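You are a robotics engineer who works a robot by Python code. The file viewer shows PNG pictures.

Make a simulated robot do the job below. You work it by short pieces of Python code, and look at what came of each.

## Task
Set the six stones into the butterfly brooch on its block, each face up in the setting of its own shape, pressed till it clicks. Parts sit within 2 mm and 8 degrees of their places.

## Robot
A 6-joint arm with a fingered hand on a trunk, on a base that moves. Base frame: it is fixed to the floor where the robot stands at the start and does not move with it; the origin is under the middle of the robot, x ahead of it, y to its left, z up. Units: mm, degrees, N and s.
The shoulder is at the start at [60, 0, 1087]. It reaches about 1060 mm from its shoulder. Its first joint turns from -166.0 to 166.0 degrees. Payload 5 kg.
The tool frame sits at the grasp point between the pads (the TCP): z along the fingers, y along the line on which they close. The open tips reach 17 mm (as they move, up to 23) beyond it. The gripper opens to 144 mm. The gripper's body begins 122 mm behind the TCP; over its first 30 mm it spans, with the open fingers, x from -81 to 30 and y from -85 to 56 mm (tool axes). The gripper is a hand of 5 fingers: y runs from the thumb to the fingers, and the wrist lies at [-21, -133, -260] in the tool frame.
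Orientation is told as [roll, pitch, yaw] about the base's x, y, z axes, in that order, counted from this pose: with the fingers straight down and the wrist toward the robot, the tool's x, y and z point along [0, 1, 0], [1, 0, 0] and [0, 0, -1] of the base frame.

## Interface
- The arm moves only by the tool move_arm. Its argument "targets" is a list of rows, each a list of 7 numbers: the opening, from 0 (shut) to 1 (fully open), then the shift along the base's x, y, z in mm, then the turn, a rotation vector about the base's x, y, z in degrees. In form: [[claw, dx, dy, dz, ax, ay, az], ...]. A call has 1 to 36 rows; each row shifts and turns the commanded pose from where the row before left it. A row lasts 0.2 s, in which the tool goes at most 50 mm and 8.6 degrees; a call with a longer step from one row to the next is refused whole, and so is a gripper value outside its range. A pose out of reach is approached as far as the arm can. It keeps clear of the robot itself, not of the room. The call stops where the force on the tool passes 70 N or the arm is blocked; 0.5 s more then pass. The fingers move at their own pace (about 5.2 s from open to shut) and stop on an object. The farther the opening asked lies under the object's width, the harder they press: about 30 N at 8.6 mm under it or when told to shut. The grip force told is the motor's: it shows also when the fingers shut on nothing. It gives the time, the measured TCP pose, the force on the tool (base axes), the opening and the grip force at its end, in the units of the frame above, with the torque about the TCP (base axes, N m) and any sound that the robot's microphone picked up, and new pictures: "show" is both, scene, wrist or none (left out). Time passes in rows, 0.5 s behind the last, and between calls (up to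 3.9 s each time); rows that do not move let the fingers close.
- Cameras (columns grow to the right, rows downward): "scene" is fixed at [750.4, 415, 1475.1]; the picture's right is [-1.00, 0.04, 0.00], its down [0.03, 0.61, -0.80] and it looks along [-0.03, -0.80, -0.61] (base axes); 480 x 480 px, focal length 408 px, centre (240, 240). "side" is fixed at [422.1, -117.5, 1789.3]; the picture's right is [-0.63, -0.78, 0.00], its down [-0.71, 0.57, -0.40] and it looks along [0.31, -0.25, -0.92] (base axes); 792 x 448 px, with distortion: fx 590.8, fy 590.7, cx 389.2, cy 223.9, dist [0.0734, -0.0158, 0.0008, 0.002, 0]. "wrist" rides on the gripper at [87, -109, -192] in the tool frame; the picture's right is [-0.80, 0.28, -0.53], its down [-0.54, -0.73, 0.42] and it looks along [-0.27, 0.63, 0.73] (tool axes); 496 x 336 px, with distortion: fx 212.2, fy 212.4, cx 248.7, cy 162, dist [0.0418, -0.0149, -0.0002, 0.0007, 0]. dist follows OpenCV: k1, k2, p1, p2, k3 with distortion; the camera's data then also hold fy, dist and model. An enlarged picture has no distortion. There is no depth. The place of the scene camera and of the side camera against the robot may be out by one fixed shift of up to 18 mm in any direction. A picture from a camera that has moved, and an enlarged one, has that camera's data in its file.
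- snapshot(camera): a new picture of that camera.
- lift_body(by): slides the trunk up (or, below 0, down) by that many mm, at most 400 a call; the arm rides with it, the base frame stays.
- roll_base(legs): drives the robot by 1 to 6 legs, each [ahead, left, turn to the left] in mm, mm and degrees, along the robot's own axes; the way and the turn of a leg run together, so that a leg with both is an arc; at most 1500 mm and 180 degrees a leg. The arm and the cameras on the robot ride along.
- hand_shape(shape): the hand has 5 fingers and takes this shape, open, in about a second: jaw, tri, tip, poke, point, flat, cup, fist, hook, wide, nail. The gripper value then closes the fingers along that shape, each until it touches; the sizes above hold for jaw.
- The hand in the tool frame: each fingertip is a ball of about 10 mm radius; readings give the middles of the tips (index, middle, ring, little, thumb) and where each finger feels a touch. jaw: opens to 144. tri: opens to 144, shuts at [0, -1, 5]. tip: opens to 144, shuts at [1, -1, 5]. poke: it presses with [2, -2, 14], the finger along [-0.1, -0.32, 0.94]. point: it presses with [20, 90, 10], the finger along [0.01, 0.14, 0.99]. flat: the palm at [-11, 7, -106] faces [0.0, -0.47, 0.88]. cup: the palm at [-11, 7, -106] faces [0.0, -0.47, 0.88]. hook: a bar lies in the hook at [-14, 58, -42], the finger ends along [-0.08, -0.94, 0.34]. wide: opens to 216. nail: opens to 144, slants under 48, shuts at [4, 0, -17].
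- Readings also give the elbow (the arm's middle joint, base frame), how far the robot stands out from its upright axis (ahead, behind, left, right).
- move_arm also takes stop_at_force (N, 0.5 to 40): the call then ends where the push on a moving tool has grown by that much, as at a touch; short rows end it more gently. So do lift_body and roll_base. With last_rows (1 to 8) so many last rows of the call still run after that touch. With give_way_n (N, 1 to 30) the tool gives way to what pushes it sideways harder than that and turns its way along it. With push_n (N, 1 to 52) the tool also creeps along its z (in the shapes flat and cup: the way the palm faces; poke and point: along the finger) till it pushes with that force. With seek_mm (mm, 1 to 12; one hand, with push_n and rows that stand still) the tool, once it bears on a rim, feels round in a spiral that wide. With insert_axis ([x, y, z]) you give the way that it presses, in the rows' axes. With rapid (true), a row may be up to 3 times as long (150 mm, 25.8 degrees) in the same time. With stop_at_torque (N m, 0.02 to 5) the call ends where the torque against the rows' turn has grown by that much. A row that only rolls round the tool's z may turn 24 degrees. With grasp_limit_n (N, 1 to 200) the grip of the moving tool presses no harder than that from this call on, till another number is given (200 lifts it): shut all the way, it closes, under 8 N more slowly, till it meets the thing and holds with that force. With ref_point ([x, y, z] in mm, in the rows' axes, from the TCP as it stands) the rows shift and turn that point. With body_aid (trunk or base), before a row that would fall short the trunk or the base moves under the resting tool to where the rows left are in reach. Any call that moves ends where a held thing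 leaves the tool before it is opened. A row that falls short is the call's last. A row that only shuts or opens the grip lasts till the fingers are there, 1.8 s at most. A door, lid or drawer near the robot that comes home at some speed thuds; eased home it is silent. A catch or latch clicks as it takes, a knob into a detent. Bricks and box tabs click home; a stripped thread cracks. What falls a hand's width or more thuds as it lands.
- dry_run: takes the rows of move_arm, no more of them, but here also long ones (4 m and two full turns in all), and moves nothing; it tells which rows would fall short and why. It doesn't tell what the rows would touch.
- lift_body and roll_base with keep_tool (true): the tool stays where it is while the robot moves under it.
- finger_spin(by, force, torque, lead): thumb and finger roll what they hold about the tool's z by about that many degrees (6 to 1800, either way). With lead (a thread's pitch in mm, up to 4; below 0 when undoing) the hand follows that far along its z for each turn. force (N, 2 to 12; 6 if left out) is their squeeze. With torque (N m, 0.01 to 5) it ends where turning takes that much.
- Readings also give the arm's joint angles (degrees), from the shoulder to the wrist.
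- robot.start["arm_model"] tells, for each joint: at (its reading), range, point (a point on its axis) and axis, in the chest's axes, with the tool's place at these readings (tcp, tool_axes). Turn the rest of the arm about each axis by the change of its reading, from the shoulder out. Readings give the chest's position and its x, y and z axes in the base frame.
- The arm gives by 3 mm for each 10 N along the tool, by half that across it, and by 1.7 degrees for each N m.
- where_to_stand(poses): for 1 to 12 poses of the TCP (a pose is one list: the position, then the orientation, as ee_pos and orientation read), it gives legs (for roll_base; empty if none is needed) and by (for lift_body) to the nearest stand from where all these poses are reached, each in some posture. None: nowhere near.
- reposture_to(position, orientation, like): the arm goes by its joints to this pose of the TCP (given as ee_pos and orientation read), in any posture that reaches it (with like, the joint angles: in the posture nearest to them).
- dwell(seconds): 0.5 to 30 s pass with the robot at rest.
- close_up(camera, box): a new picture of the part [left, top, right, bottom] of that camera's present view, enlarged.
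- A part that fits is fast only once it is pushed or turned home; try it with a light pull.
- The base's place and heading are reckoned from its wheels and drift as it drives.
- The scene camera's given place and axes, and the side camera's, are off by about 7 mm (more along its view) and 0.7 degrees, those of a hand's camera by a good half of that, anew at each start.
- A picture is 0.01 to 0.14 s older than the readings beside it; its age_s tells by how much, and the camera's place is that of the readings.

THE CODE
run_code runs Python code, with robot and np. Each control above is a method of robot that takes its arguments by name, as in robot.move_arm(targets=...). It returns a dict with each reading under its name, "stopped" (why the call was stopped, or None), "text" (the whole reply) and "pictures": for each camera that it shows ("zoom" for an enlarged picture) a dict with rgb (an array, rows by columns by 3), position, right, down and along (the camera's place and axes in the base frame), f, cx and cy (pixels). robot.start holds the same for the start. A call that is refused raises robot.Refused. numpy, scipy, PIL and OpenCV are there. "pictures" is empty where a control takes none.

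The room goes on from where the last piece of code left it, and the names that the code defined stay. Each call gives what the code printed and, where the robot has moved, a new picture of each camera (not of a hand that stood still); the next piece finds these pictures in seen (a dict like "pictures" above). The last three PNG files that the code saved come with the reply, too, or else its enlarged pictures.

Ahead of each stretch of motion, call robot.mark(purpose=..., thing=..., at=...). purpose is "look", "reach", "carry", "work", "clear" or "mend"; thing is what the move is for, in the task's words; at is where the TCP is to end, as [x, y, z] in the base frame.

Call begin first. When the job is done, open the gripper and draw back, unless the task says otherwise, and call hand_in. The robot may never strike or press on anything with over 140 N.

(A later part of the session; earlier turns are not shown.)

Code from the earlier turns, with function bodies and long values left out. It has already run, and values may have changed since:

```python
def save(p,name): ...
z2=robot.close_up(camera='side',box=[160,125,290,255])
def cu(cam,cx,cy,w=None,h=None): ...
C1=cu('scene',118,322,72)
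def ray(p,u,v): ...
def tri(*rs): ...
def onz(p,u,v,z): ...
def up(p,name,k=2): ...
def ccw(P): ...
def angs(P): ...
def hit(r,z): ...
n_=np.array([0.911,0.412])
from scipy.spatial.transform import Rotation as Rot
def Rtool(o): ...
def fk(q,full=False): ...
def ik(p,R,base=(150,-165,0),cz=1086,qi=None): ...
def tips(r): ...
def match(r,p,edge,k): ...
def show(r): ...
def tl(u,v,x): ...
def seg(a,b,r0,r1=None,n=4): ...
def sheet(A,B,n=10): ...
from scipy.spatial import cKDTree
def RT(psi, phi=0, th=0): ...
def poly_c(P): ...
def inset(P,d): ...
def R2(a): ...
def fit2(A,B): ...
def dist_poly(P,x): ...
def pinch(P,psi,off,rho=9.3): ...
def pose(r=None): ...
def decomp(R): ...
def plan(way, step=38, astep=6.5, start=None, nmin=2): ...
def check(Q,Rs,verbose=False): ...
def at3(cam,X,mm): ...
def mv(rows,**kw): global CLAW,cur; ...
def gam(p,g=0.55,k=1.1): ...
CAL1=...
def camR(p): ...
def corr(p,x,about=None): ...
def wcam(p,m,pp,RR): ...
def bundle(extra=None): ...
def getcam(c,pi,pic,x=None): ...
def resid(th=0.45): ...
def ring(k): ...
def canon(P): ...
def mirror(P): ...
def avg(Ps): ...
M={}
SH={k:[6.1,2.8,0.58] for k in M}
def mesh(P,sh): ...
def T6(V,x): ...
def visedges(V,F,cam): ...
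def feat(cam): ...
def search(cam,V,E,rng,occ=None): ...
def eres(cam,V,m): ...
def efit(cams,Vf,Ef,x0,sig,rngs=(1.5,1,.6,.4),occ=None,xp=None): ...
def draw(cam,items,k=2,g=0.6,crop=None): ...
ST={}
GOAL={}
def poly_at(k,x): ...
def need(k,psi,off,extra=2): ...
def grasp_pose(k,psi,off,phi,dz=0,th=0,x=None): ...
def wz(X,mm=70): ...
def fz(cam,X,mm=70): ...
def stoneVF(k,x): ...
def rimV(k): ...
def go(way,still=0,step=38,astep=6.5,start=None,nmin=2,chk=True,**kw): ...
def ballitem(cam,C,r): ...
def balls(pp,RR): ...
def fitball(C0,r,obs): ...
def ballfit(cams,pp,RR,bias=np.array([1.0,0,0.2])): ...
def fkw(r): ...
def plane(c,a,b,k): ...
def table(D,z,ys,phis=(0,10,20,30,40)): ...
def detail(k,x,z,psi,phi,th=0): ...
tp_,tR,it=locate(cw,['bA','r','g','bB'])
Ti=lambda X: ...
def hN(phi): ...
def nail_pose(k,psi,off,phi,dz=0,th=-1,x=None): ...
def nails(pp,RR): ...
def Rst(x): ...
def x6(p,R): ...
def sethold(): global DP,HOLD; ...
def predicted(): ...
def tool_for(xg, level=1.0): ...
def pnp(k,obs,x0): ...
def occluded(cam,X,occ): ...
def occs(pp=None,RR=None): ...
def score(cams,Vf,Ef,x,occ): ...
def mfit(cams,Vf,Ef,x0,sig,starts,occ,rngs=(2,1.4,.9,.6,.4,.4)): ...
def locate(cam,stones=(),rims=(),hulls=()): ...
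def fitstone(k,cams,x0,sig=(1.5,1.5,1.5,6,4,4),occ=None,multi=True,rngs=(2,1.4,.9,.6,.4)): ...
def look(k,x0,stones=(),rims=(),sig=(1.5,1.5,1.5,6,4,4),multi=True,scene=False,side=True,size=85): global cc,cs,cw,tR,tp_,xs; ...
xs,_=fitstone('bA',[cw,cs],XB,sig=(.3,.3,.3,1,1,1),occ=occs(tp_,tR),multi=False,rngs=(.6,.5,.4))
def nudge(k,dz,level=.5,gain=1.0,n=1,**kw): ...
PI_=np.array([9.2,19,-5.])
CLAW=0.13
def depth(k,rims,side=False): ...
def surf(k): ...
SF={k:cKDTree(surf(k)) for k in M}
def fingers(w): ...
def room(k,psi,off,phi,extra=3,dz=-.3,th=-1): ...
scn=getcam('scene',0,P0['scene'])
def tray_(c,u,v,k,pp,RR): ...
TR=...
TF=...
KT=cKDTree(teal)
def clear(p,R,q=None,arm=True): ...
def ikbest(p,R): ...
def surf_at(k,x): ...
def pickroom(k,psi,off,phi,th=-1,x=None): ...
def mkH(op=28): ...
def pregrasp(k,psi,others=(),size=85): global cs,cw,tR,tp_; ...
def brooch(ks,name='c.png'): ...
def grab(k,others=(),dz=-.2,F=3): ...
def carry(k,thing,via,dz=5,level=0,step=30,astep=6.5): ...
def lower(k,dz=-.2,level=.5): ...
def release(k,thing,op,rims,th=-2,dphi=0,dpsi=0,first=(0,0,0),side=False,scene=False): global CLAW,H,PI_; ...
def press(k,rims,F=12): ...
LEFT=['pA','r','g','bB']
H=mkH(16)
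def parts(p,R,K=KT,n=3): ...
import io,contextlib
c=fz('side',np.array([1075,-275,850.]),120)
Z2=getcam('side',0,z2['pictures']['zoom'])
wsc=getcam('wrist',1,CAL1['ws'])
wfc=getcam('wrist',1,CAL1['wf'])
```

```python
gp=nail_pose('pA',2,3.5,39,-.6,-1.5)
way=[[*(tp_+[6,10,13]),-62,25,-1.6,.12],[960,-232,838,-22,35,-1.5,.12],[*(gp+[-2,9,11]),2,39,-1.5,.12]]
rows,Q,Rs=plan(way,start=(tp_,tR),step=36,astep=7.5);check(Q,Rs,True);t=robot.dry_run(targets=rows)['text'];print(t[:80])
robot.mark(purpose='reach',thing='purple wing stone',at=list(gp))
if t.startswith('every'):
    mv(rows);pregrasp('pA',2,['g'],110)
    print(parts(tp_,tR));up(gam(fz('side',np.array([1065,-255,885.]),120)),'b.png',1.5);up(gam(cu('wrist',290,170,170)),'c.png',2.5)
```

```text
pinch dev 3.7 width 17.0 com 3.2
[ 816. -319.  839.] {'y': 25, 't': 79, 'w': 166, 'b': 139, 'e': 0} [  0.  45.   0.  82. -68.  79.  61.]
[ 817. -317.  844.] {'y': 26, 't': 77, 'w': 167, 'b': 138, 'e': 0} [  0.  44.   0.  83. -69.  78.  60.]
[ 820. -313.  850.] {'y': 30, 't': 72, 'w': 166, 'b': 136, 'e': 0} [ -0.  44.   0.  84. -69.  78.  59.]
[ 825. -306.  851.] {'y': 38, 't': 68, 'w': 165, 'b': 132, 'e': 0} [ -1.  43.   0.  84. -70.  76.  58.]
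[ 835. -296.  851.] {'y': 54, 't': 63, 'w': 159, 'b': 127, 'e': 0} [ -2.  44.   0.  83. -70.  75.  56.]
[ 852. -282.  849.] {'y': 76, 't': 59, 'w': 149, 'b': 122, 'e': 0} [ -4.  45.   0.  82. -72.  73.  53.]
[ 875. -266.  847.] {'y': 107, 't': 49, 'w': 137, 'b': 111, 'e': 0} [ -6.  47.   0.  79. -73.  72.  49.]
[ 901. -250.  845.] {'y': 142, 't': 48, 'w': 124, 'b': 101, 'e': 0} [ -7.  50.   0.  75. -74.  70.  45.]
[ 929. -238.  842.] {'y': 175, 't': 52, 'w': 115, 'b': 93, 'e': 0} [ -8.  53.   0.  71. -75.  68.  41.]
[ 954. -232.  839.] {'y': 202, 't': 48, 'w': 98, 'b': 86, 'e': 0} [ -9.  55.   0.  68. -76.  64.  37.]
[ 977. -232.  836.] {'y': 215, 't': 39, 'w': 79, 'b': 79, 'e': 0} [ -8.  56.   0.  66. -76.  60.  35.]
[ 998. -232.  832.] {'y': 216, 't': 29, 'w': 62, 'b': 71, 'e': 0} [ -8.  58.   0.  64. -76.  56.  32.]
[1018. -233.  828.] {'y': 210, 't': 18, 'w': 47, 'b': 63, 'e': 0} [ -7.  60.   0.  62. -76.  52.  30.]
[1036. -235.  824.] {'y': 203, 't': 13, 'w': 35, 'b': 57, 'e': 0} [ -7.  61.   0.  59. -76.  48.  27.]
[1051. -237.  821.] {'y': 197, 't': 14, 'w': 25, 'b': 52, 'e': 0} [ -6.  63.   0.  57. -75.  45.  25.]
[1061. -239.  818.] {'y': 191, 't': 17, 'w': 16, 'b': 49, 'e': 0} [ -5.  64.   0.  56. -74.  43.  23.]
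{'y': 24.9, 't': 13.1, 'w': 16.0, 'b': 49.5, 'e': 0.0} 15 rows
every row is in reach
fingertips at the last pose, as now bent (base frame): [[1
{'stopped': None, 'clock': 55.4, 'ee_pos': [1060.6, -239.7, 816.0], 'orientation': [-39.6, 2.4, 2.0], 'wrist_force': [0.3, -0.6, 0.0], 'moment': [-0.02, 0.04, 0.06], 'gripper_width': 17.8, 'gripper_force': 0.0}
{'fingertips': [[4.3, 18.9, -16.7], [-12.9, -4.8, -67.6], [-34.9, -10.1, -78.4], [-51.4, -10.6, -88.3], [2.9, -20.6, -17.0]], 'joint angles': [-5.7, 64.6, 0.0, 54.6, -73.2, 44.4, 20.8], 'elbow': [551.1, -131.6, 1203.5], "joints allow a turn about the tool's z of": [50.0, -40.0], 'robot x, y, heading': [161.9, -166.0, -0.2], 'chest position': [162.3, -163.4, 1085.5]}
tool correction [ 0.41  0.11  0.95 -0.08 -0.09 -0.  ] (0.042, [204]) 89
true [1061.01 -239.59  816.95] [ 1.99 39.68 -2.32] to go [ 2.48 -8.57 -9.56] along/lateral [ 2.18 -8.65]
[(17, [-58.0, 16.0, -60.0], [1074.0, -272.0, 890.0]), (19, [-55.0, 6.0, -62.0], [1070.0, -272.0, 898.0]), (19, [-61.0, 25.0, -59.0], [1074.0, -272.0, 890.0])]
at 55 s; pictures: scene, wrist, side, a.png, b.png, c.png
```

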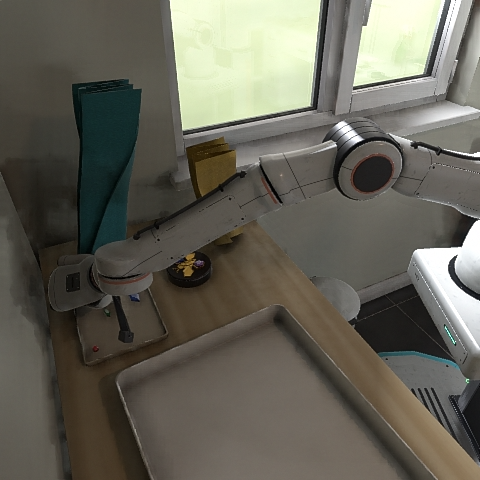

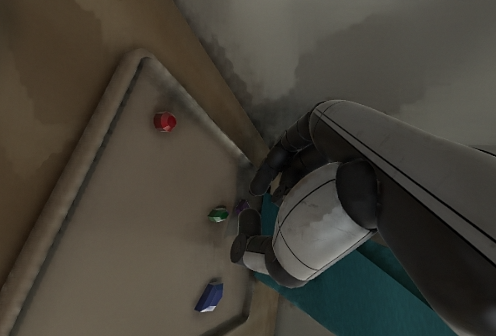

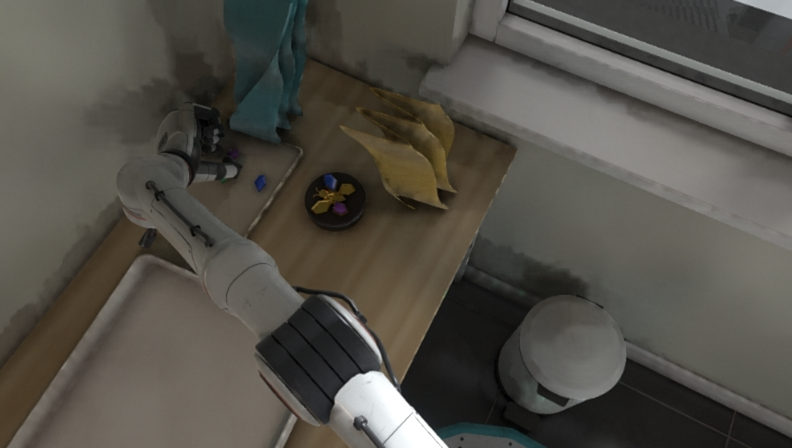

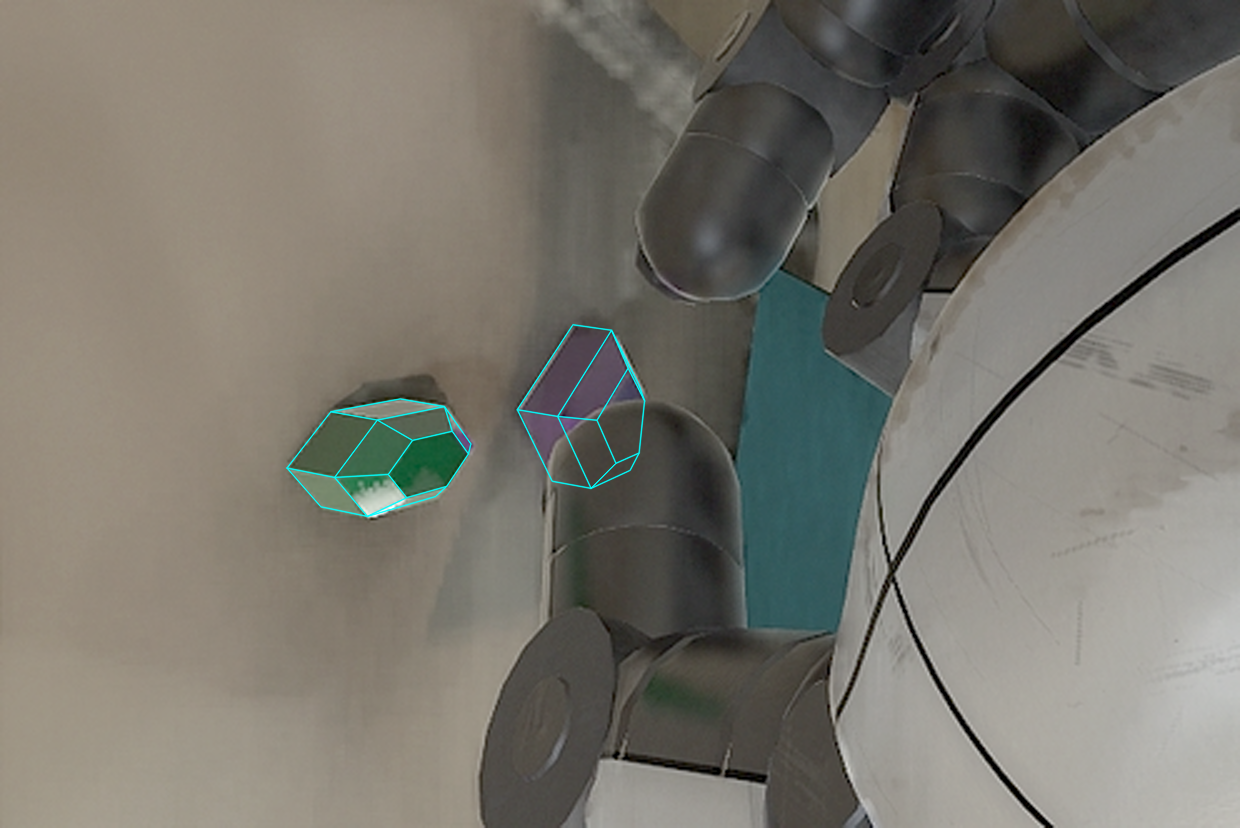

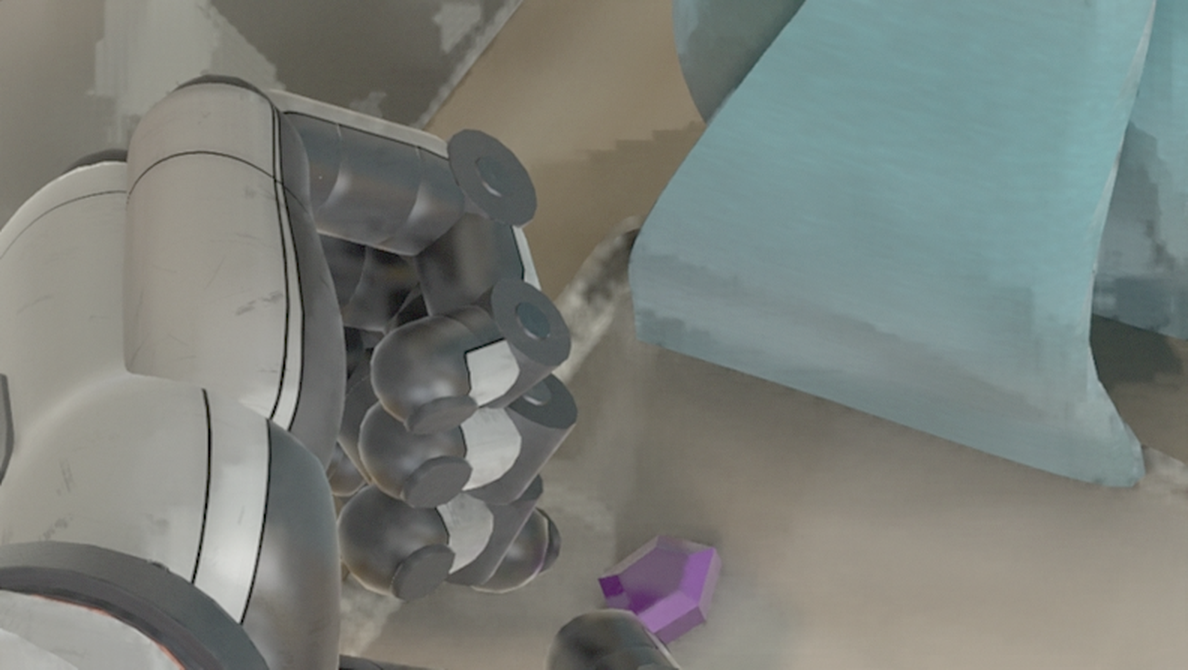

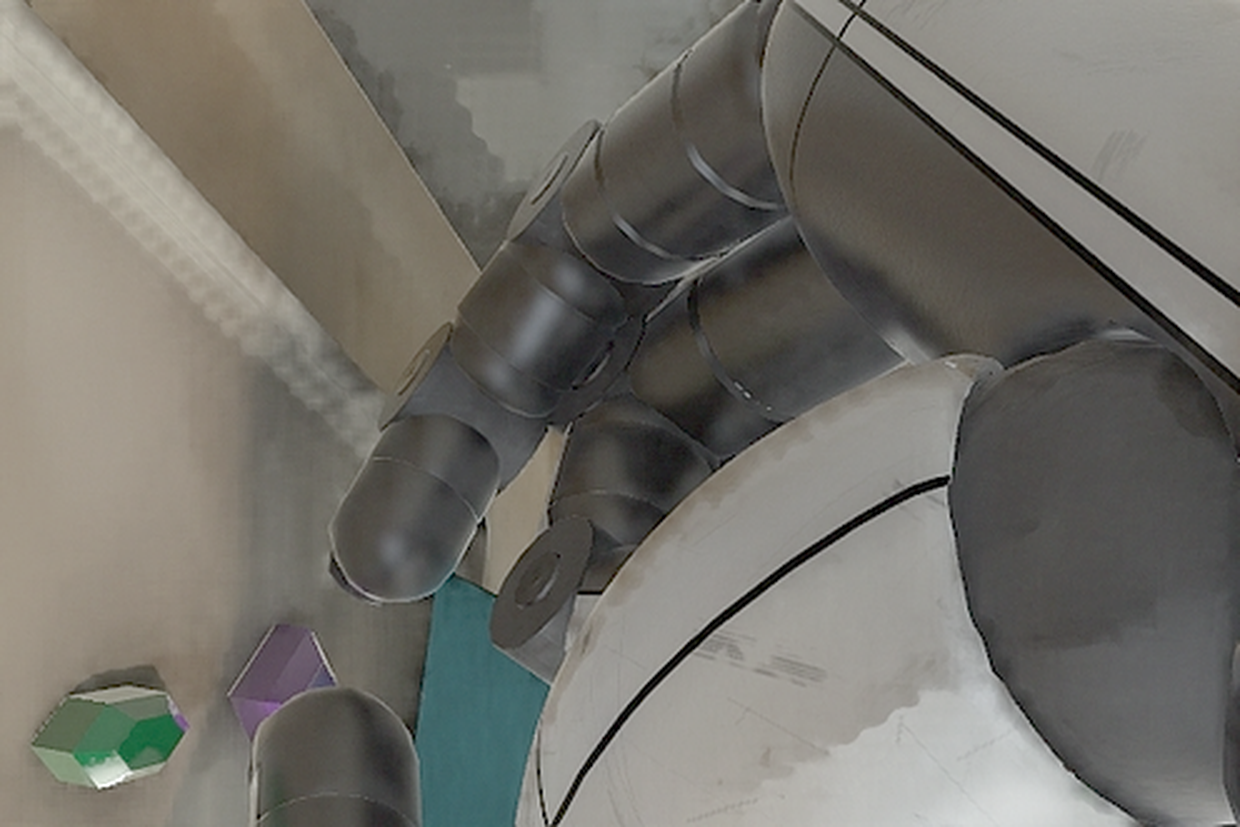

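```python
d=gp-tp_;rv=np.degrees(Rot.from_matrix(RT(2,39,-1.5)@tR.T).as_rotvec())
r=mv([[CLAW,*(d*[.8,.45,.3]),*(rv*.6)],[CLAW,*(d*[.2,.4,.35]),*(rv*.4)],[CLAW,*(d*[0,.15,.23]),0,0,0],[CLAW,*(d*[0,0,.12]),0,0,0]],stop_at_force=3)
pregrasp('pA',2,['g'],100)
print(parts(tp_,tR));up(gam(fz('side',np.array([1065,-252,870.]),110)),'b.png',1.5)
```

```text
{'stopped': None, 'clock': 56.4, 'ee_pos': [1064.5, -247.9, 808.1], 'orientation': [-38.8, 1.4, 1.9], 'wrist_force': [-0.6, 0.8, 3.2], 'moment': [0.05, -0.11, -0.01], 'gripper_width': 17.6, 'gripper_force': 0.0}
{'fingertips': [[4.3, 18.9, -16.7], [-12.9, -4.8, -67.6], [-34.9, -10.1, -78.4], [-51.4, -10.6, -88.3], [2.9, -20.6, -17.0]], 'touch': [[3.2, 46.4, -26.0], None, None, None, None], 'joint angles': [-4.8, 65.0, 0.0, 55.1, -74.0, 42.1, 23.5], 'elbow': [555.3, -136.5, 1203.4], "joints allow a turn about the tool's z of": [50.0, -40.0], 'robot x, y, heading': [161.9, -166.0, -0.2], 'chest position': [162.1, -163.3, 1085.6]}
tool correction [-0.84 -0.27  0.9  -0.09 -0.09  0.07] (0.048, [201]) 89
true [1063.66 -248.17  809.  ] [ 1.97 38.9  -1.31] to go [-0.16  0.01 -1.61] along/lateral [-0.16  0.02]
[(7, [-58.0, 16.0, -60.0], [1074.0, -272.0, 890.0]), (8, [-55.0, 6.0, -62.0], [1074.0, -272.0, 890.0]), (10, [-61.0, 25.0, -59.0], [1078.0, -271.0, 882.0])]
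at 56 s; pictures: scene, wrist, side, a.png, b.png
```

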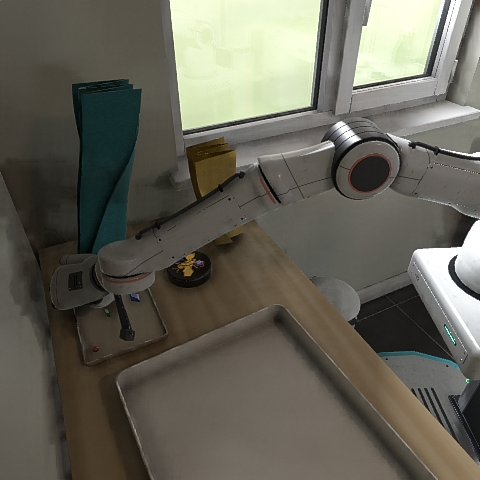

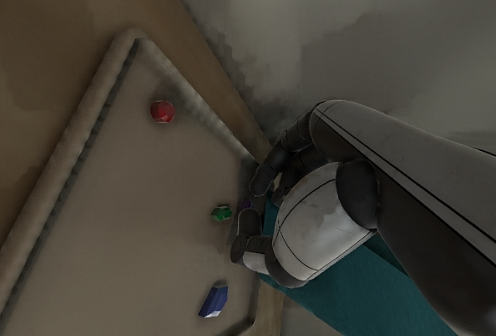

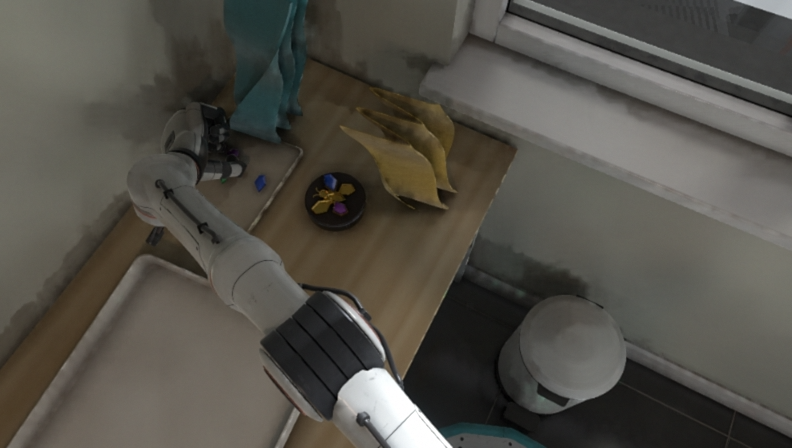

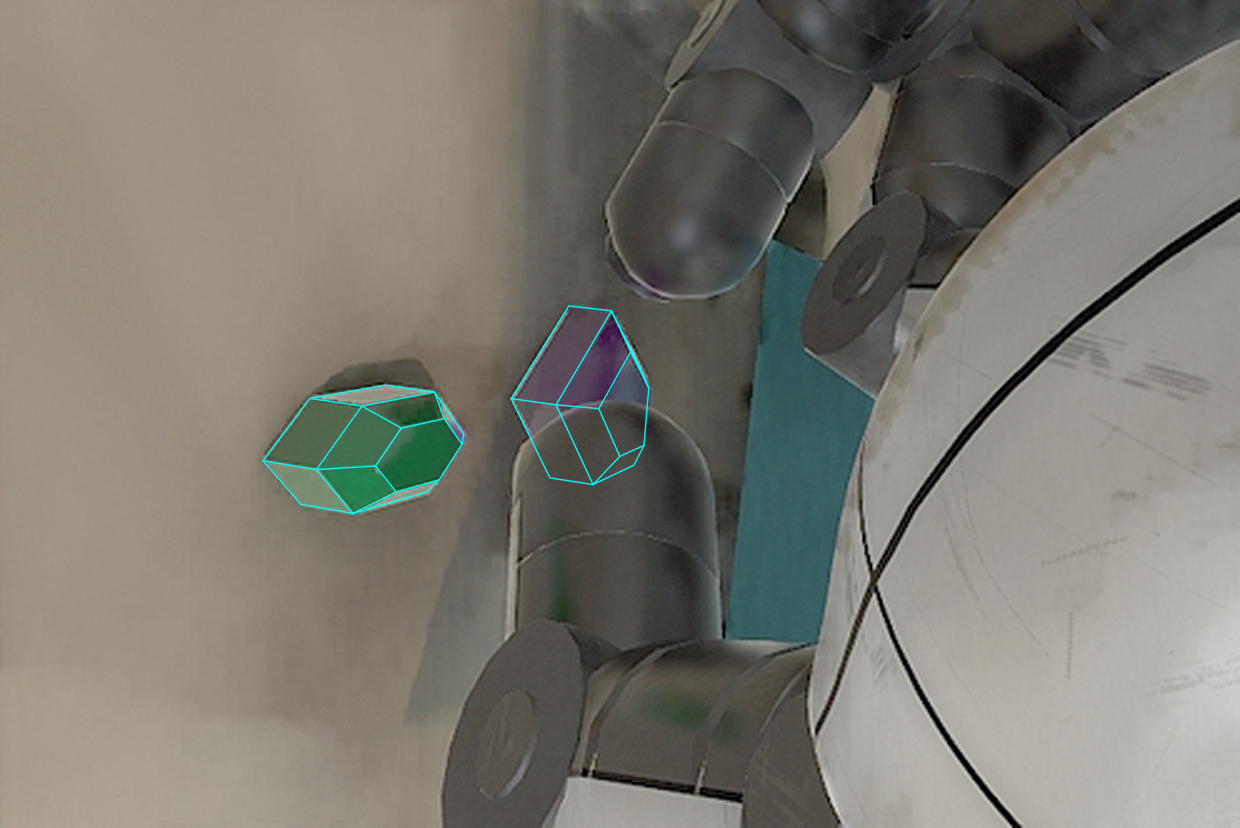

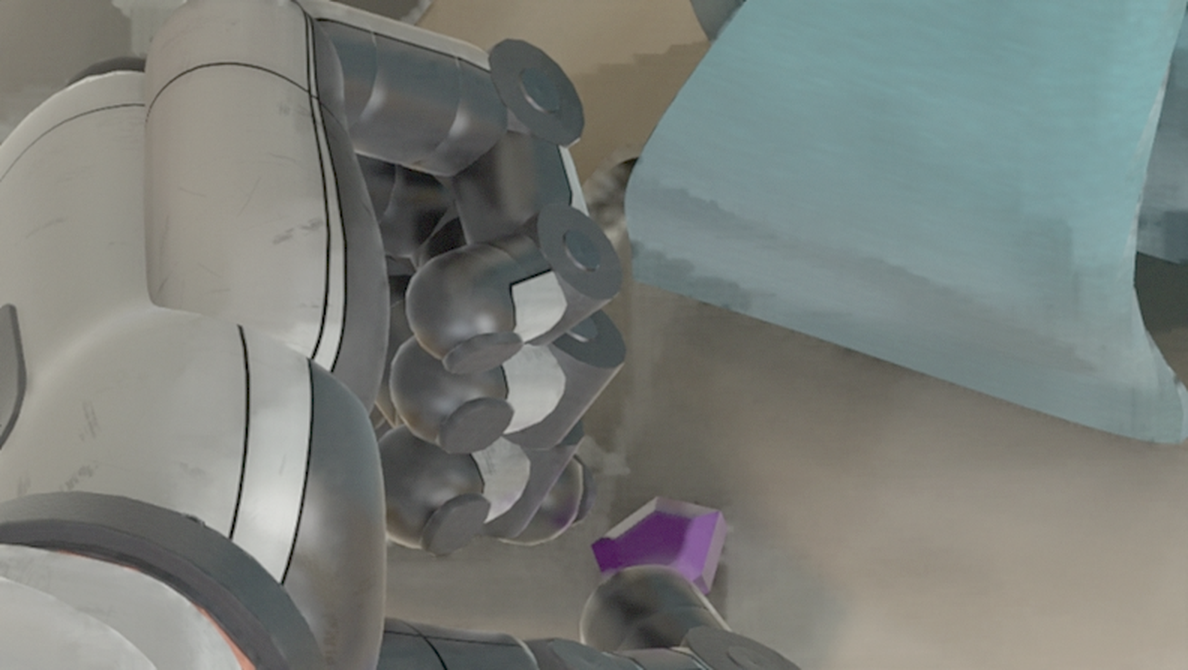

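```python
mv([[CLAW,-2.2,0,-.5,0,0,0],[0,0,0,-.3,0,0,0],[0,0,0,0,0,0,0],[0,0,0,0,0,0,0],[0,0,0,0,0,0,0]],grasp_limit_n=3)
look('pA',ST['pA']+[-2,0,0,0,0,0],stones=['g'],sig=(1.2,1.2,.3,4,2,2),size=95)
```

```text
{'stopped': None, 'clock': 58.0, 'ee_pos': [1063.5, -248.3, 806.4], 'orientation': [-38.8, 1.5, 2.0], 'wrist_force': [1.3, -0.3, 1.3], 'moment': [0.05, 0.0, -0.02], 'gripper_width': 8.7, 'gripper_force': 3.2}
{'mean force': [0.66, 0.14, 1.41], 'fingertips': [[3.3, 14.6, -15.2], [-12.5, -4.8, -74.4], [-35.0, -9.2, -85.4], [-51.2, -10.5, -94.1], [3.4, -17.3, -17.2]], 'touch': [[4.8, 8.4, -6.8], None, None, None, [1.6, -8.4, -6.9]], 'joint angles': [-4.8, 64.8, 0.0, 55.6, -74.2, 42.0, 23.9], 'elbow': [552.5, -136.1, 1201.5], "joints allow a turn about the tool's z of": [50.0, -40.0], 'robot x, y, heading': [161.9, -166.0, -0.2], 'chest position': [162.2, -163.3, 1085.5]}
tool correction [-1.35 -0.72  0.22 -0.01 -0.02  0.03] (0.033, [118]) 58
pA pose [1061.17 -245.74  805.55  128.22   -1.27   -0.01] (0.037, [48, 96]) 69
tool [1062.15 -249.02  806.62] [ 2.03 38.81 -1.48] stone in tool [ 3.27 -0.84 -1.23]
at 58 s; pictures: scene, wrist, side, a.png, b.png
```

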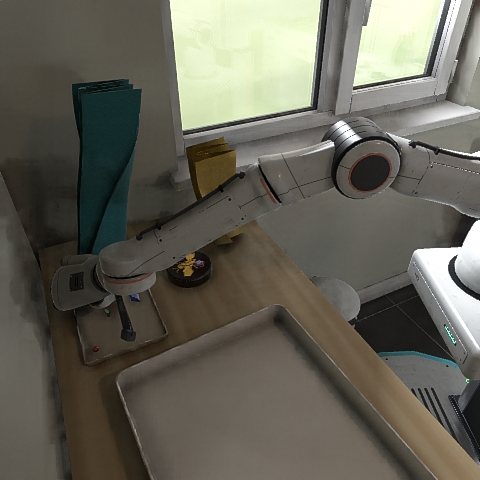

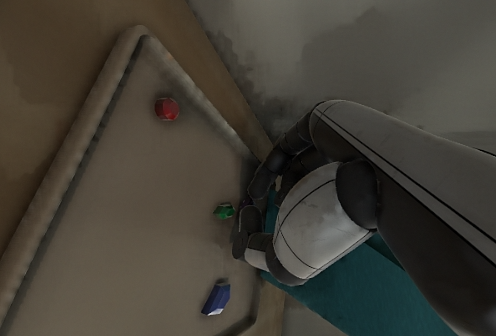

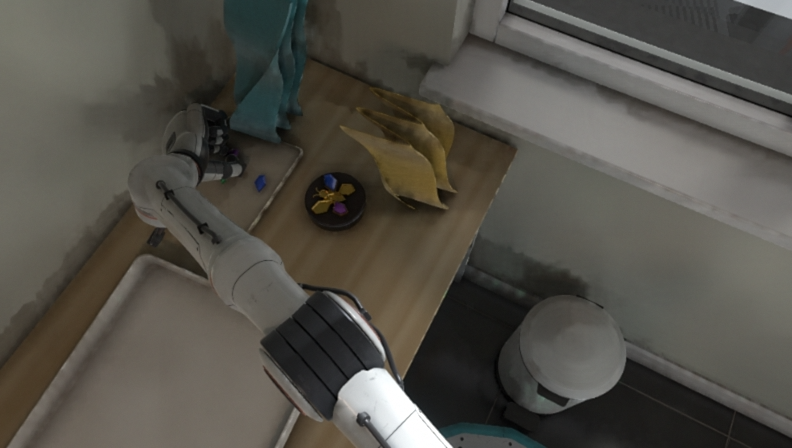

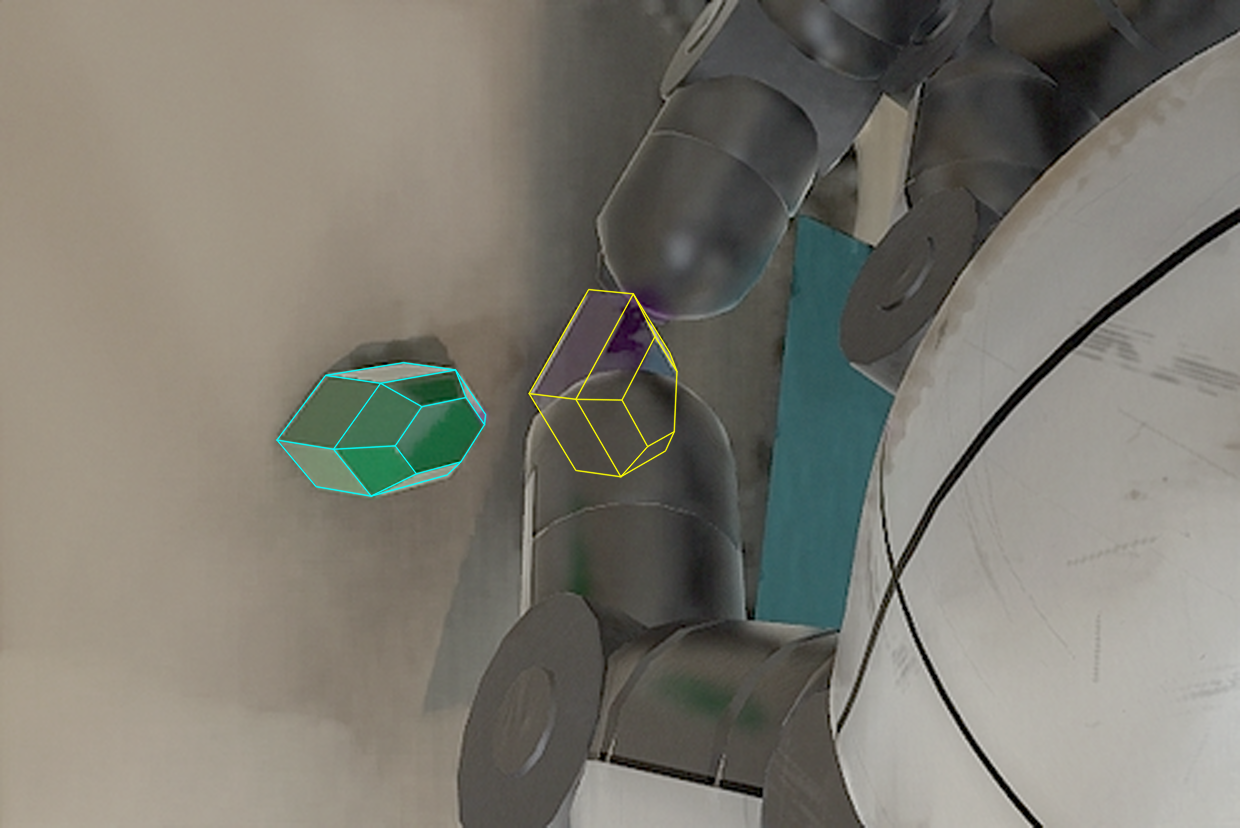

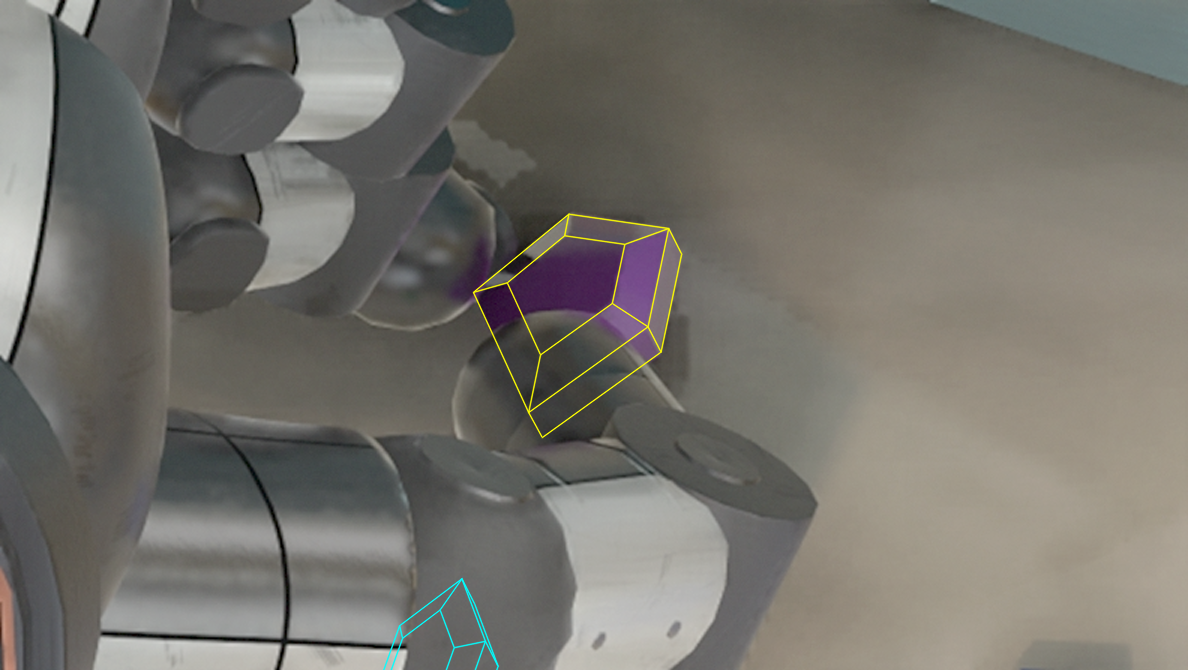

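```python
H=mkH(9);sethold();p1,R1_=tool_for(GOAL['pA'][:6]+[0,0,8,0,0,0],0);a1=decomp(R1_);a0=decomp(tR);print(p1,a1)
way=[[*(tp_+[-5,8,12]),*a0,0],[1005,-226,828,0,38.8,-1.5,0],[900,-255,843,-18,38.8,-1.5,0],[*p1,*a1,0]]
rows,Q,Rs=plan(way,start=(tp_,tR),step=30,astep=6.5);check(Q,Rs,True)
def fcheck(Q,Rs,w,setk,k=None):
    S=fingers(w);m={}
    trees={j:SF[j] for j in setk};trees.update({j+'_tray':cKDTree(surf_at(j,ST[j])) for j in LEFT if j!=k})
    if k: S=np.vstack([S,np.c_[mesh(M[k],SH[k])[0]@HOLD[1].T+HOLD[0],np.zeros(3*len(M[k]))]])
    for j,T in trees.items():
        ds=[]
        for i in range(len(Q)-1):
            for t in(0,.33,.66,1):
                X=(S[:,:3]@Rs[i].T+Q[i,:3])*(1-t)+(S[:,:3]@Rs[i+1].T+Q[i+1,:3])*t;ds.append((T.query(X)[0]-S[:,3]).min())
        m[j]=round(float(min(ds)),1)
    print(m)
fcheck(Q,Rs,17,['bA','pB'],'pA');print(robot.dry_run(targets=rows)['text'][:60])
```

```text
[ 852.08 -364.58  842.46] [-47.73  38.39  -0.5 ]
[1062. -249.  807.] {'y': 181, 't': 5, 'w': 22, 'b': 41, 'e': 0} [ -5.  65.   0.  55. -74.  42.  24.]
[1061. -245.  813.] {'y': 185, 't': 9, 'w': 22, 'b': 46, 'e': 0} [ -5.  64.   0.  56. -74.  42.  23.]
[1057. -241.  819.] {'y': 189, 't': 14, 'w': 24, 'b': 51, 'e': 0} [ -5.  63.   0.  58. -74.  43.  24.]
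[1047. -235.  822.] {'y': 195, 't': 17, 'w': 30, 'b': 53, 'e': 0} [ -6.  61.   0.  61. -76.  43.  27.]
[1028. -229.  825.] {'y': 202, 't': 23, 'w': 44, 'b': 57, 'e': 0} [ -7.  58.   0.  66. -79.  43.  31.]
[1007. -226.  828.] {'y': 209, 't': 34, 'w': 62, 'b': 62, 'e': 0} [ -7.  54.   0.  72. -82.  43.  35.]
[ 983. -228.  832.] {'y': 212, 't': 45, 'w': 82, 'b': 70, 'e': 0} [ -8.  51.   0.  77. -84.  45.  39.]
[ 955. -233.  836.] {'y': 200, 't': 55, 'w': 106, 'b': 77, 'e': 0} [ -8.  48.   0.  82. -85.  48.  42.]
[ 928. -242.  840.] {'y': 183, 't': 63, 'w': 130, 'b': 82, 'e': 0} [ -8.  46.   0.  85. -85.  52.  45.]
[ 906. -251.  843.] {'y': 163, 't': 65, 'w': 150, 'b': 83, 'e': 0} [ -8.  45.   0.  87. -85.  56.  46.]
[ 891. -263.  843.] {'y': 144, 't': 64, 'w': 165, 'b': 80, 'e': 0} [ -8.  45.   0.  87. -84.  60.  46.]
[ 879. -278.  843.] {'y': 122, 't': 55, 'w': 180, 'b': 76, 'e': 0} [ -7.  46.   0.  86. -83.  63.  46.]
[ 868. -297.  843.] {'y': 99, 't': 49, 'w': 180, 'b': 74, 'e': 0} [ -6.  46.   0.  85. -82.  67.  47.]
[ 861. -316.  843.] {'y': 78, 't': 44, 'w': 178, 'b': 78, 'e': 0} [ -4.  47.   0.  83. -82.  70.  46.]
[ 856. -335.  843.] {'y': 61, 't': 39, 'w': 175, 'b': 88, 'e': 0} [ -2.  48.   0.  81. -81.  73.  46.]
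[ 853. -352.  843.] {'y': 50, 't': 33, 'w': 172, 'b': 100, 'e': 0} [ -1.  50.   0.  79. -80.  75.  45.]
[ 852. -365.  842.] {'y': 43, 't': 33, 'w': 170, 'b': 113, 'e': 0} [  0.  51.   0.  76. -80.  77.  44.]
{'y': 43.1, 't': 5.4, 'w': 21.8, 'b': 41.2, 'e': 0.0} 16 rows
{'bA': 2.0, 'pB': 4.2, 'r_tray': 86.3, 'g_tray': 9.5, 'bB_tray': 18.6}
every row is in reach
fingertips at the last pose, as now be
at 58 s; pictures: scene, wrist, side
```

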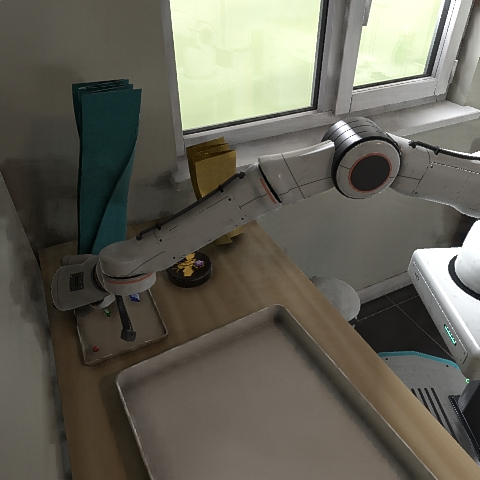

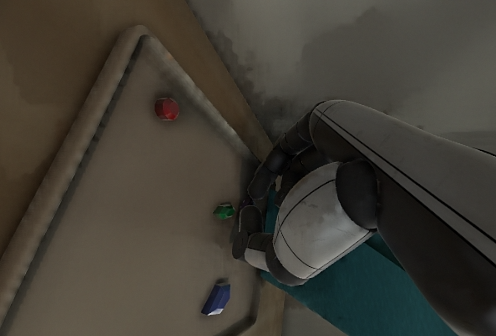

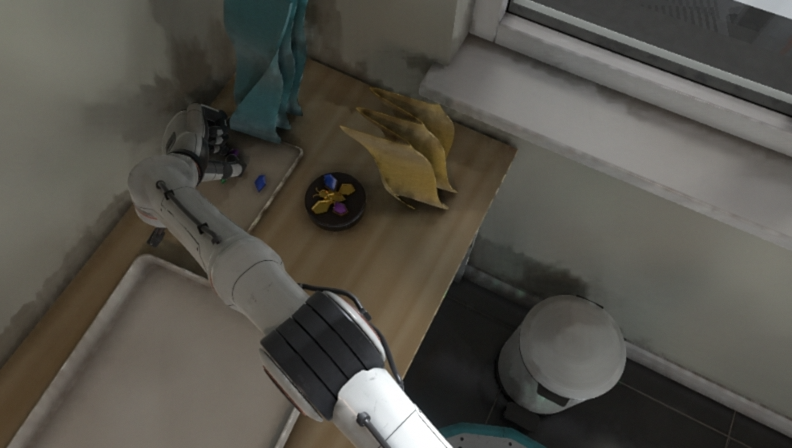

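```python
way=[[*(tp_+[-5,8,12]),*a0,0],[1005,-227,829,0,38.8,-1.5,0],[895,-272,853,-22,38.8,-1.3,0],[*p1,*a1,0]]
rows,Q,Rs=plan(way,start=(tp_,tR),step=30,astep=6.5);check(Q,Rs);fcheck(Q,Rs,17,['bA','pB'],'pA')
robot.mark(purpose='carry',thing='purple wing stone',at=list(p1-[0,0,8]))
mv(rows);LEFT=['r','g','bB']
print(predicted());look('pA',predicted(),rims=['bA','bB','r','g','pA'],size=90,sig=(1.5,1.5,1.5,5,8,8));print(xs-GOAL['pA'][:6])
```

```text
{'y': 43.1, 't': 5.4, 'w': 21.8, 'b': 41.2, 'e': 0.0} 16 rows
{'bA': 5.9, 'pB': 6.3, 'r_tray': 87.6, 'g_tray': 9.5, 'bB_tray': 19.9}
{'stopped': None, 'clock': 61.7, 'ee_pos': [851.3, -363.3, 842.1], 'orientation': [-38.0, 0.3, -47.8], 'wrist_force': [1.0, 0.2, 0.1], 'moment': [0.01, -0.02, -0.01], 'gripper_width': 8.4, 'gripper_force': 3.1}
{'fingertips': [[4.6, 14.4, -14.9], [-12.1, -4.9, -75.9], [-35.0, -9.2, -85.4], [-51.2, -10.5, -94.1], [4.1, -17.1, -17.3]], 'touch': [[2.9, 6.9, -7.9], None, None, None, [2.4, -10.7, -6.2]], 'joint angles': [0.3, 50.6, 0.0, 77.0, -80.2, 77.0, 45.1], 'elbow': [518.1, -166.5, 1282.2], "joints allow a turn about the tool's z of": [60.0, -110.0], 'robot x, y, heading': [161.9, -166.0, -0.2], 'chest position': [161.9, -163.6, 1085.5]}
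[ 851.85 -361.16  841.28   78.36   -1.16   -0.43]
tool correction [-1.03  0.38  0.9  -0.16  0.01 -0.02] (0.055, [300]) 219
pA pose [ 851.81 -360.82  840.9    75.61   -3.86   -2.35] (0.028, [48, 119]) 90
tool [ 850.27 -362.92  843.  ] [-47.82  38.11  -0.19] stone in tool [ 3.3  -0.52  0.08]
[-2.16  0.9   7.5  -2.83 -3.86 -2.35]
at 62 s; pictures: scene, wrist, side, a.png, b.png
```

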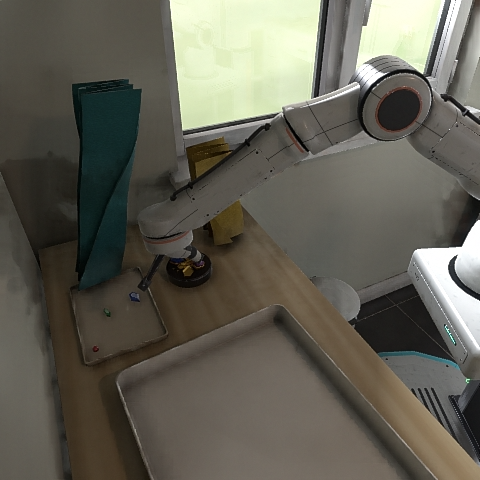

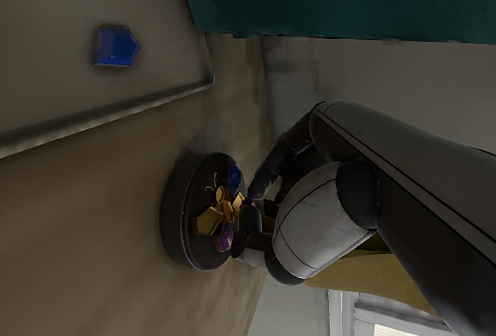

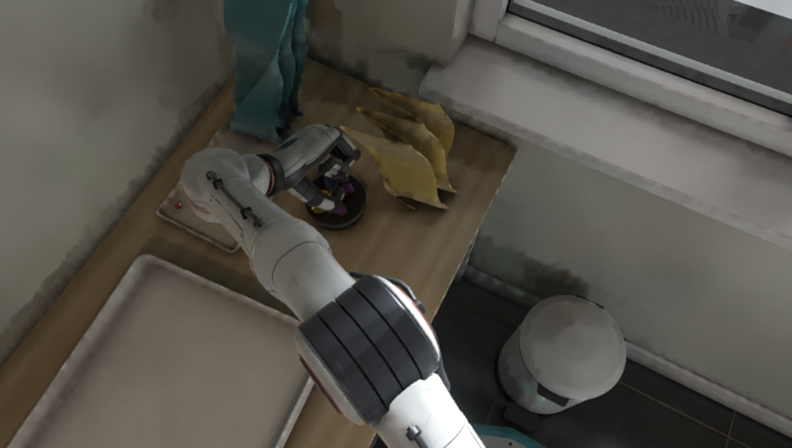

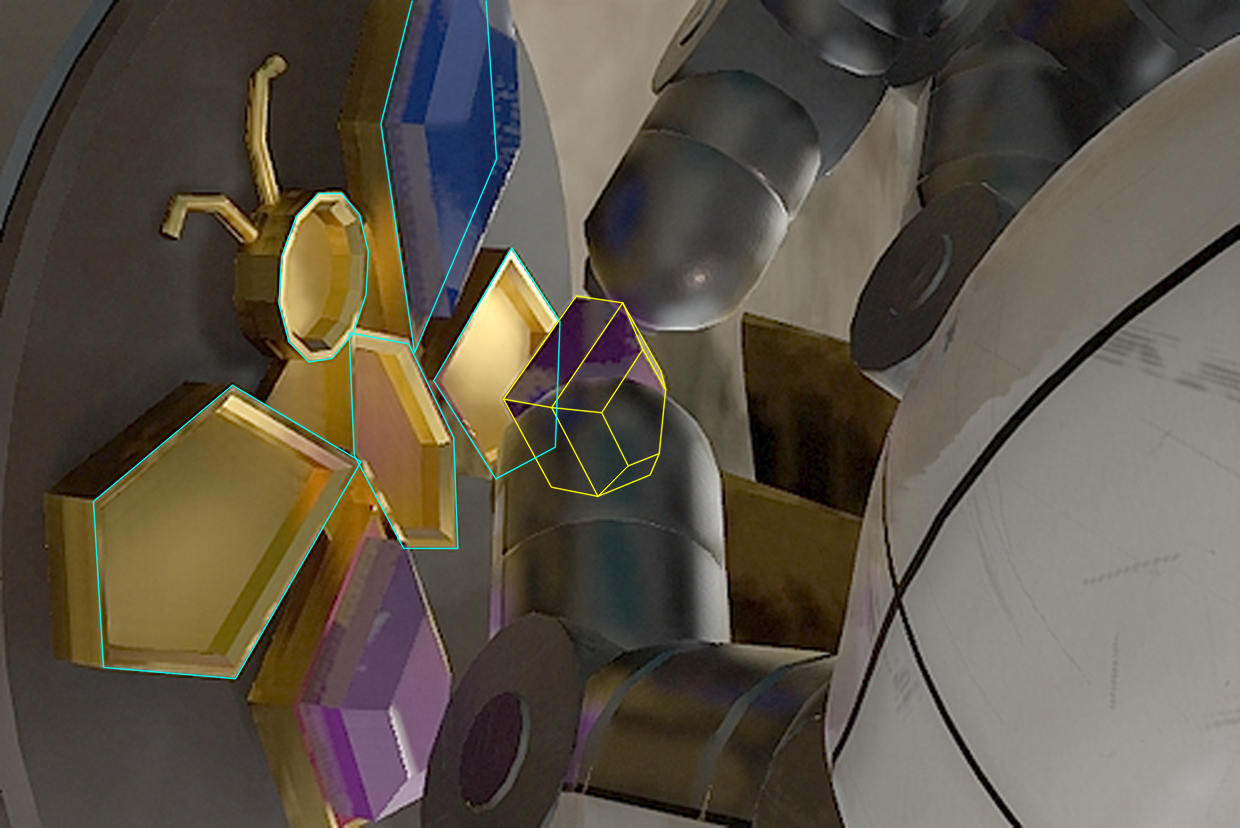

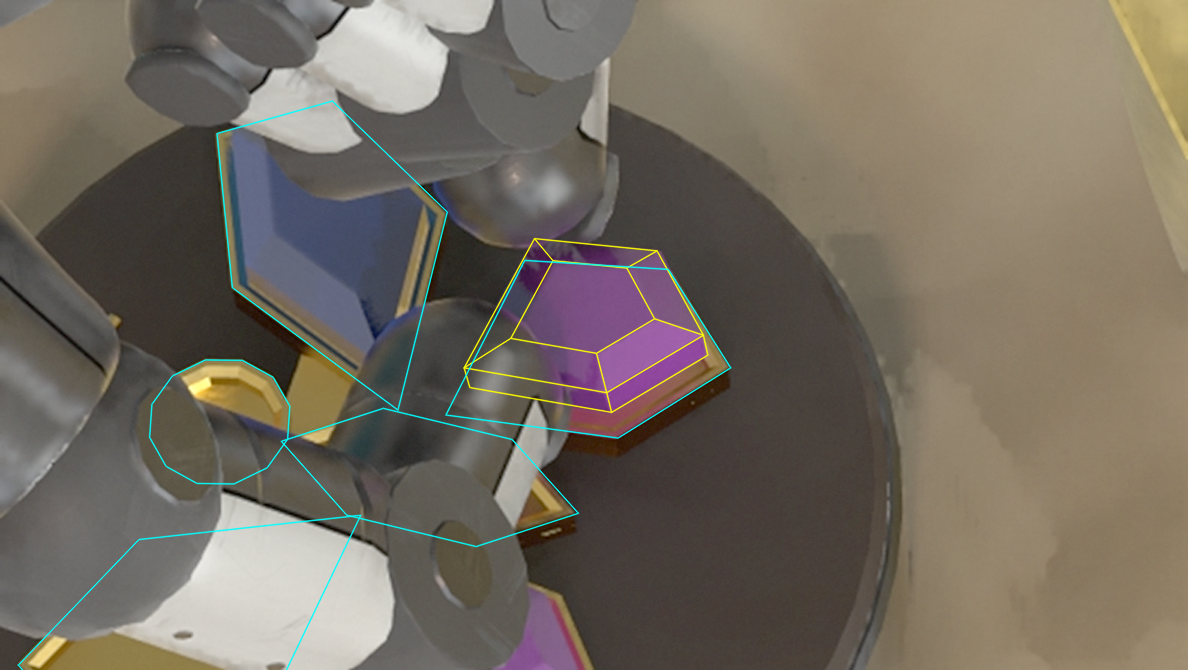

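```python
lower('pA',-.2,.8)
look('pA',GOAL['pA'][:6],rims=['bB','r','g','pA'],size=80,sig=(1,1,1,3,3,3));print(xs-GOAL['pA'][:6])
```

```text
lower [ 2.34 -1.08 -7.76] [3.02 2.   2.82]
{'stopped': None, 'clock': 62.6, 'ee_pos': [852.7, -364.0, 834.9], 'orientation': [-37.6, 3.8, -45.1], 'wrist_force': [-0.5, -1.1, 2.3], 'moment': [0.01, -0.01, -0.02], 'gripper_width': 8.5, 'gripper_force': 3.2}
{'fingertips': [[4.2, 13.8, -16.4], [-12.1, -4.9, -75.9], [-35.0, -9.2, -85.4], [-51.2, -10.5, -94.1], [4.1, -17.1, -17.3]], 'touch': [[6.0, 8.1, -6.7], None, None, None, [3.4, -10.7, -6.6]], 'joint angles': [1.3, 50.8, 0.0, 76.4, -76.7, 73.7, 40.8], 'elbow': [515.7, -173.2, 1281.0], "joints allow a turn about the tool's z of": [60.0, -100.0], 'robot x, y, heading': [161.9, -166.0, -0.2], 'chest position': [161.8, -163.7, 1085.5]}
tool correction [ 0.24 -0.15  0.77 -0.01  0.05  0.05] (0.051, [196]) 158
pA pose [ 854.4  -361.76  833.8    79.38   -0.9    -0.47] (0.03, [49, 114]) 82
tool [ 852.94 -364.15  835.67] [-45.05  37.64  -3.83] stone in tool [ 3.32 -0.53 -0.15]
[ 0.43 -0.05  0.4   0.95 -0.9  -0.47]
at 63 s; pictures: scene, wrist, side, a.png, b.png
```

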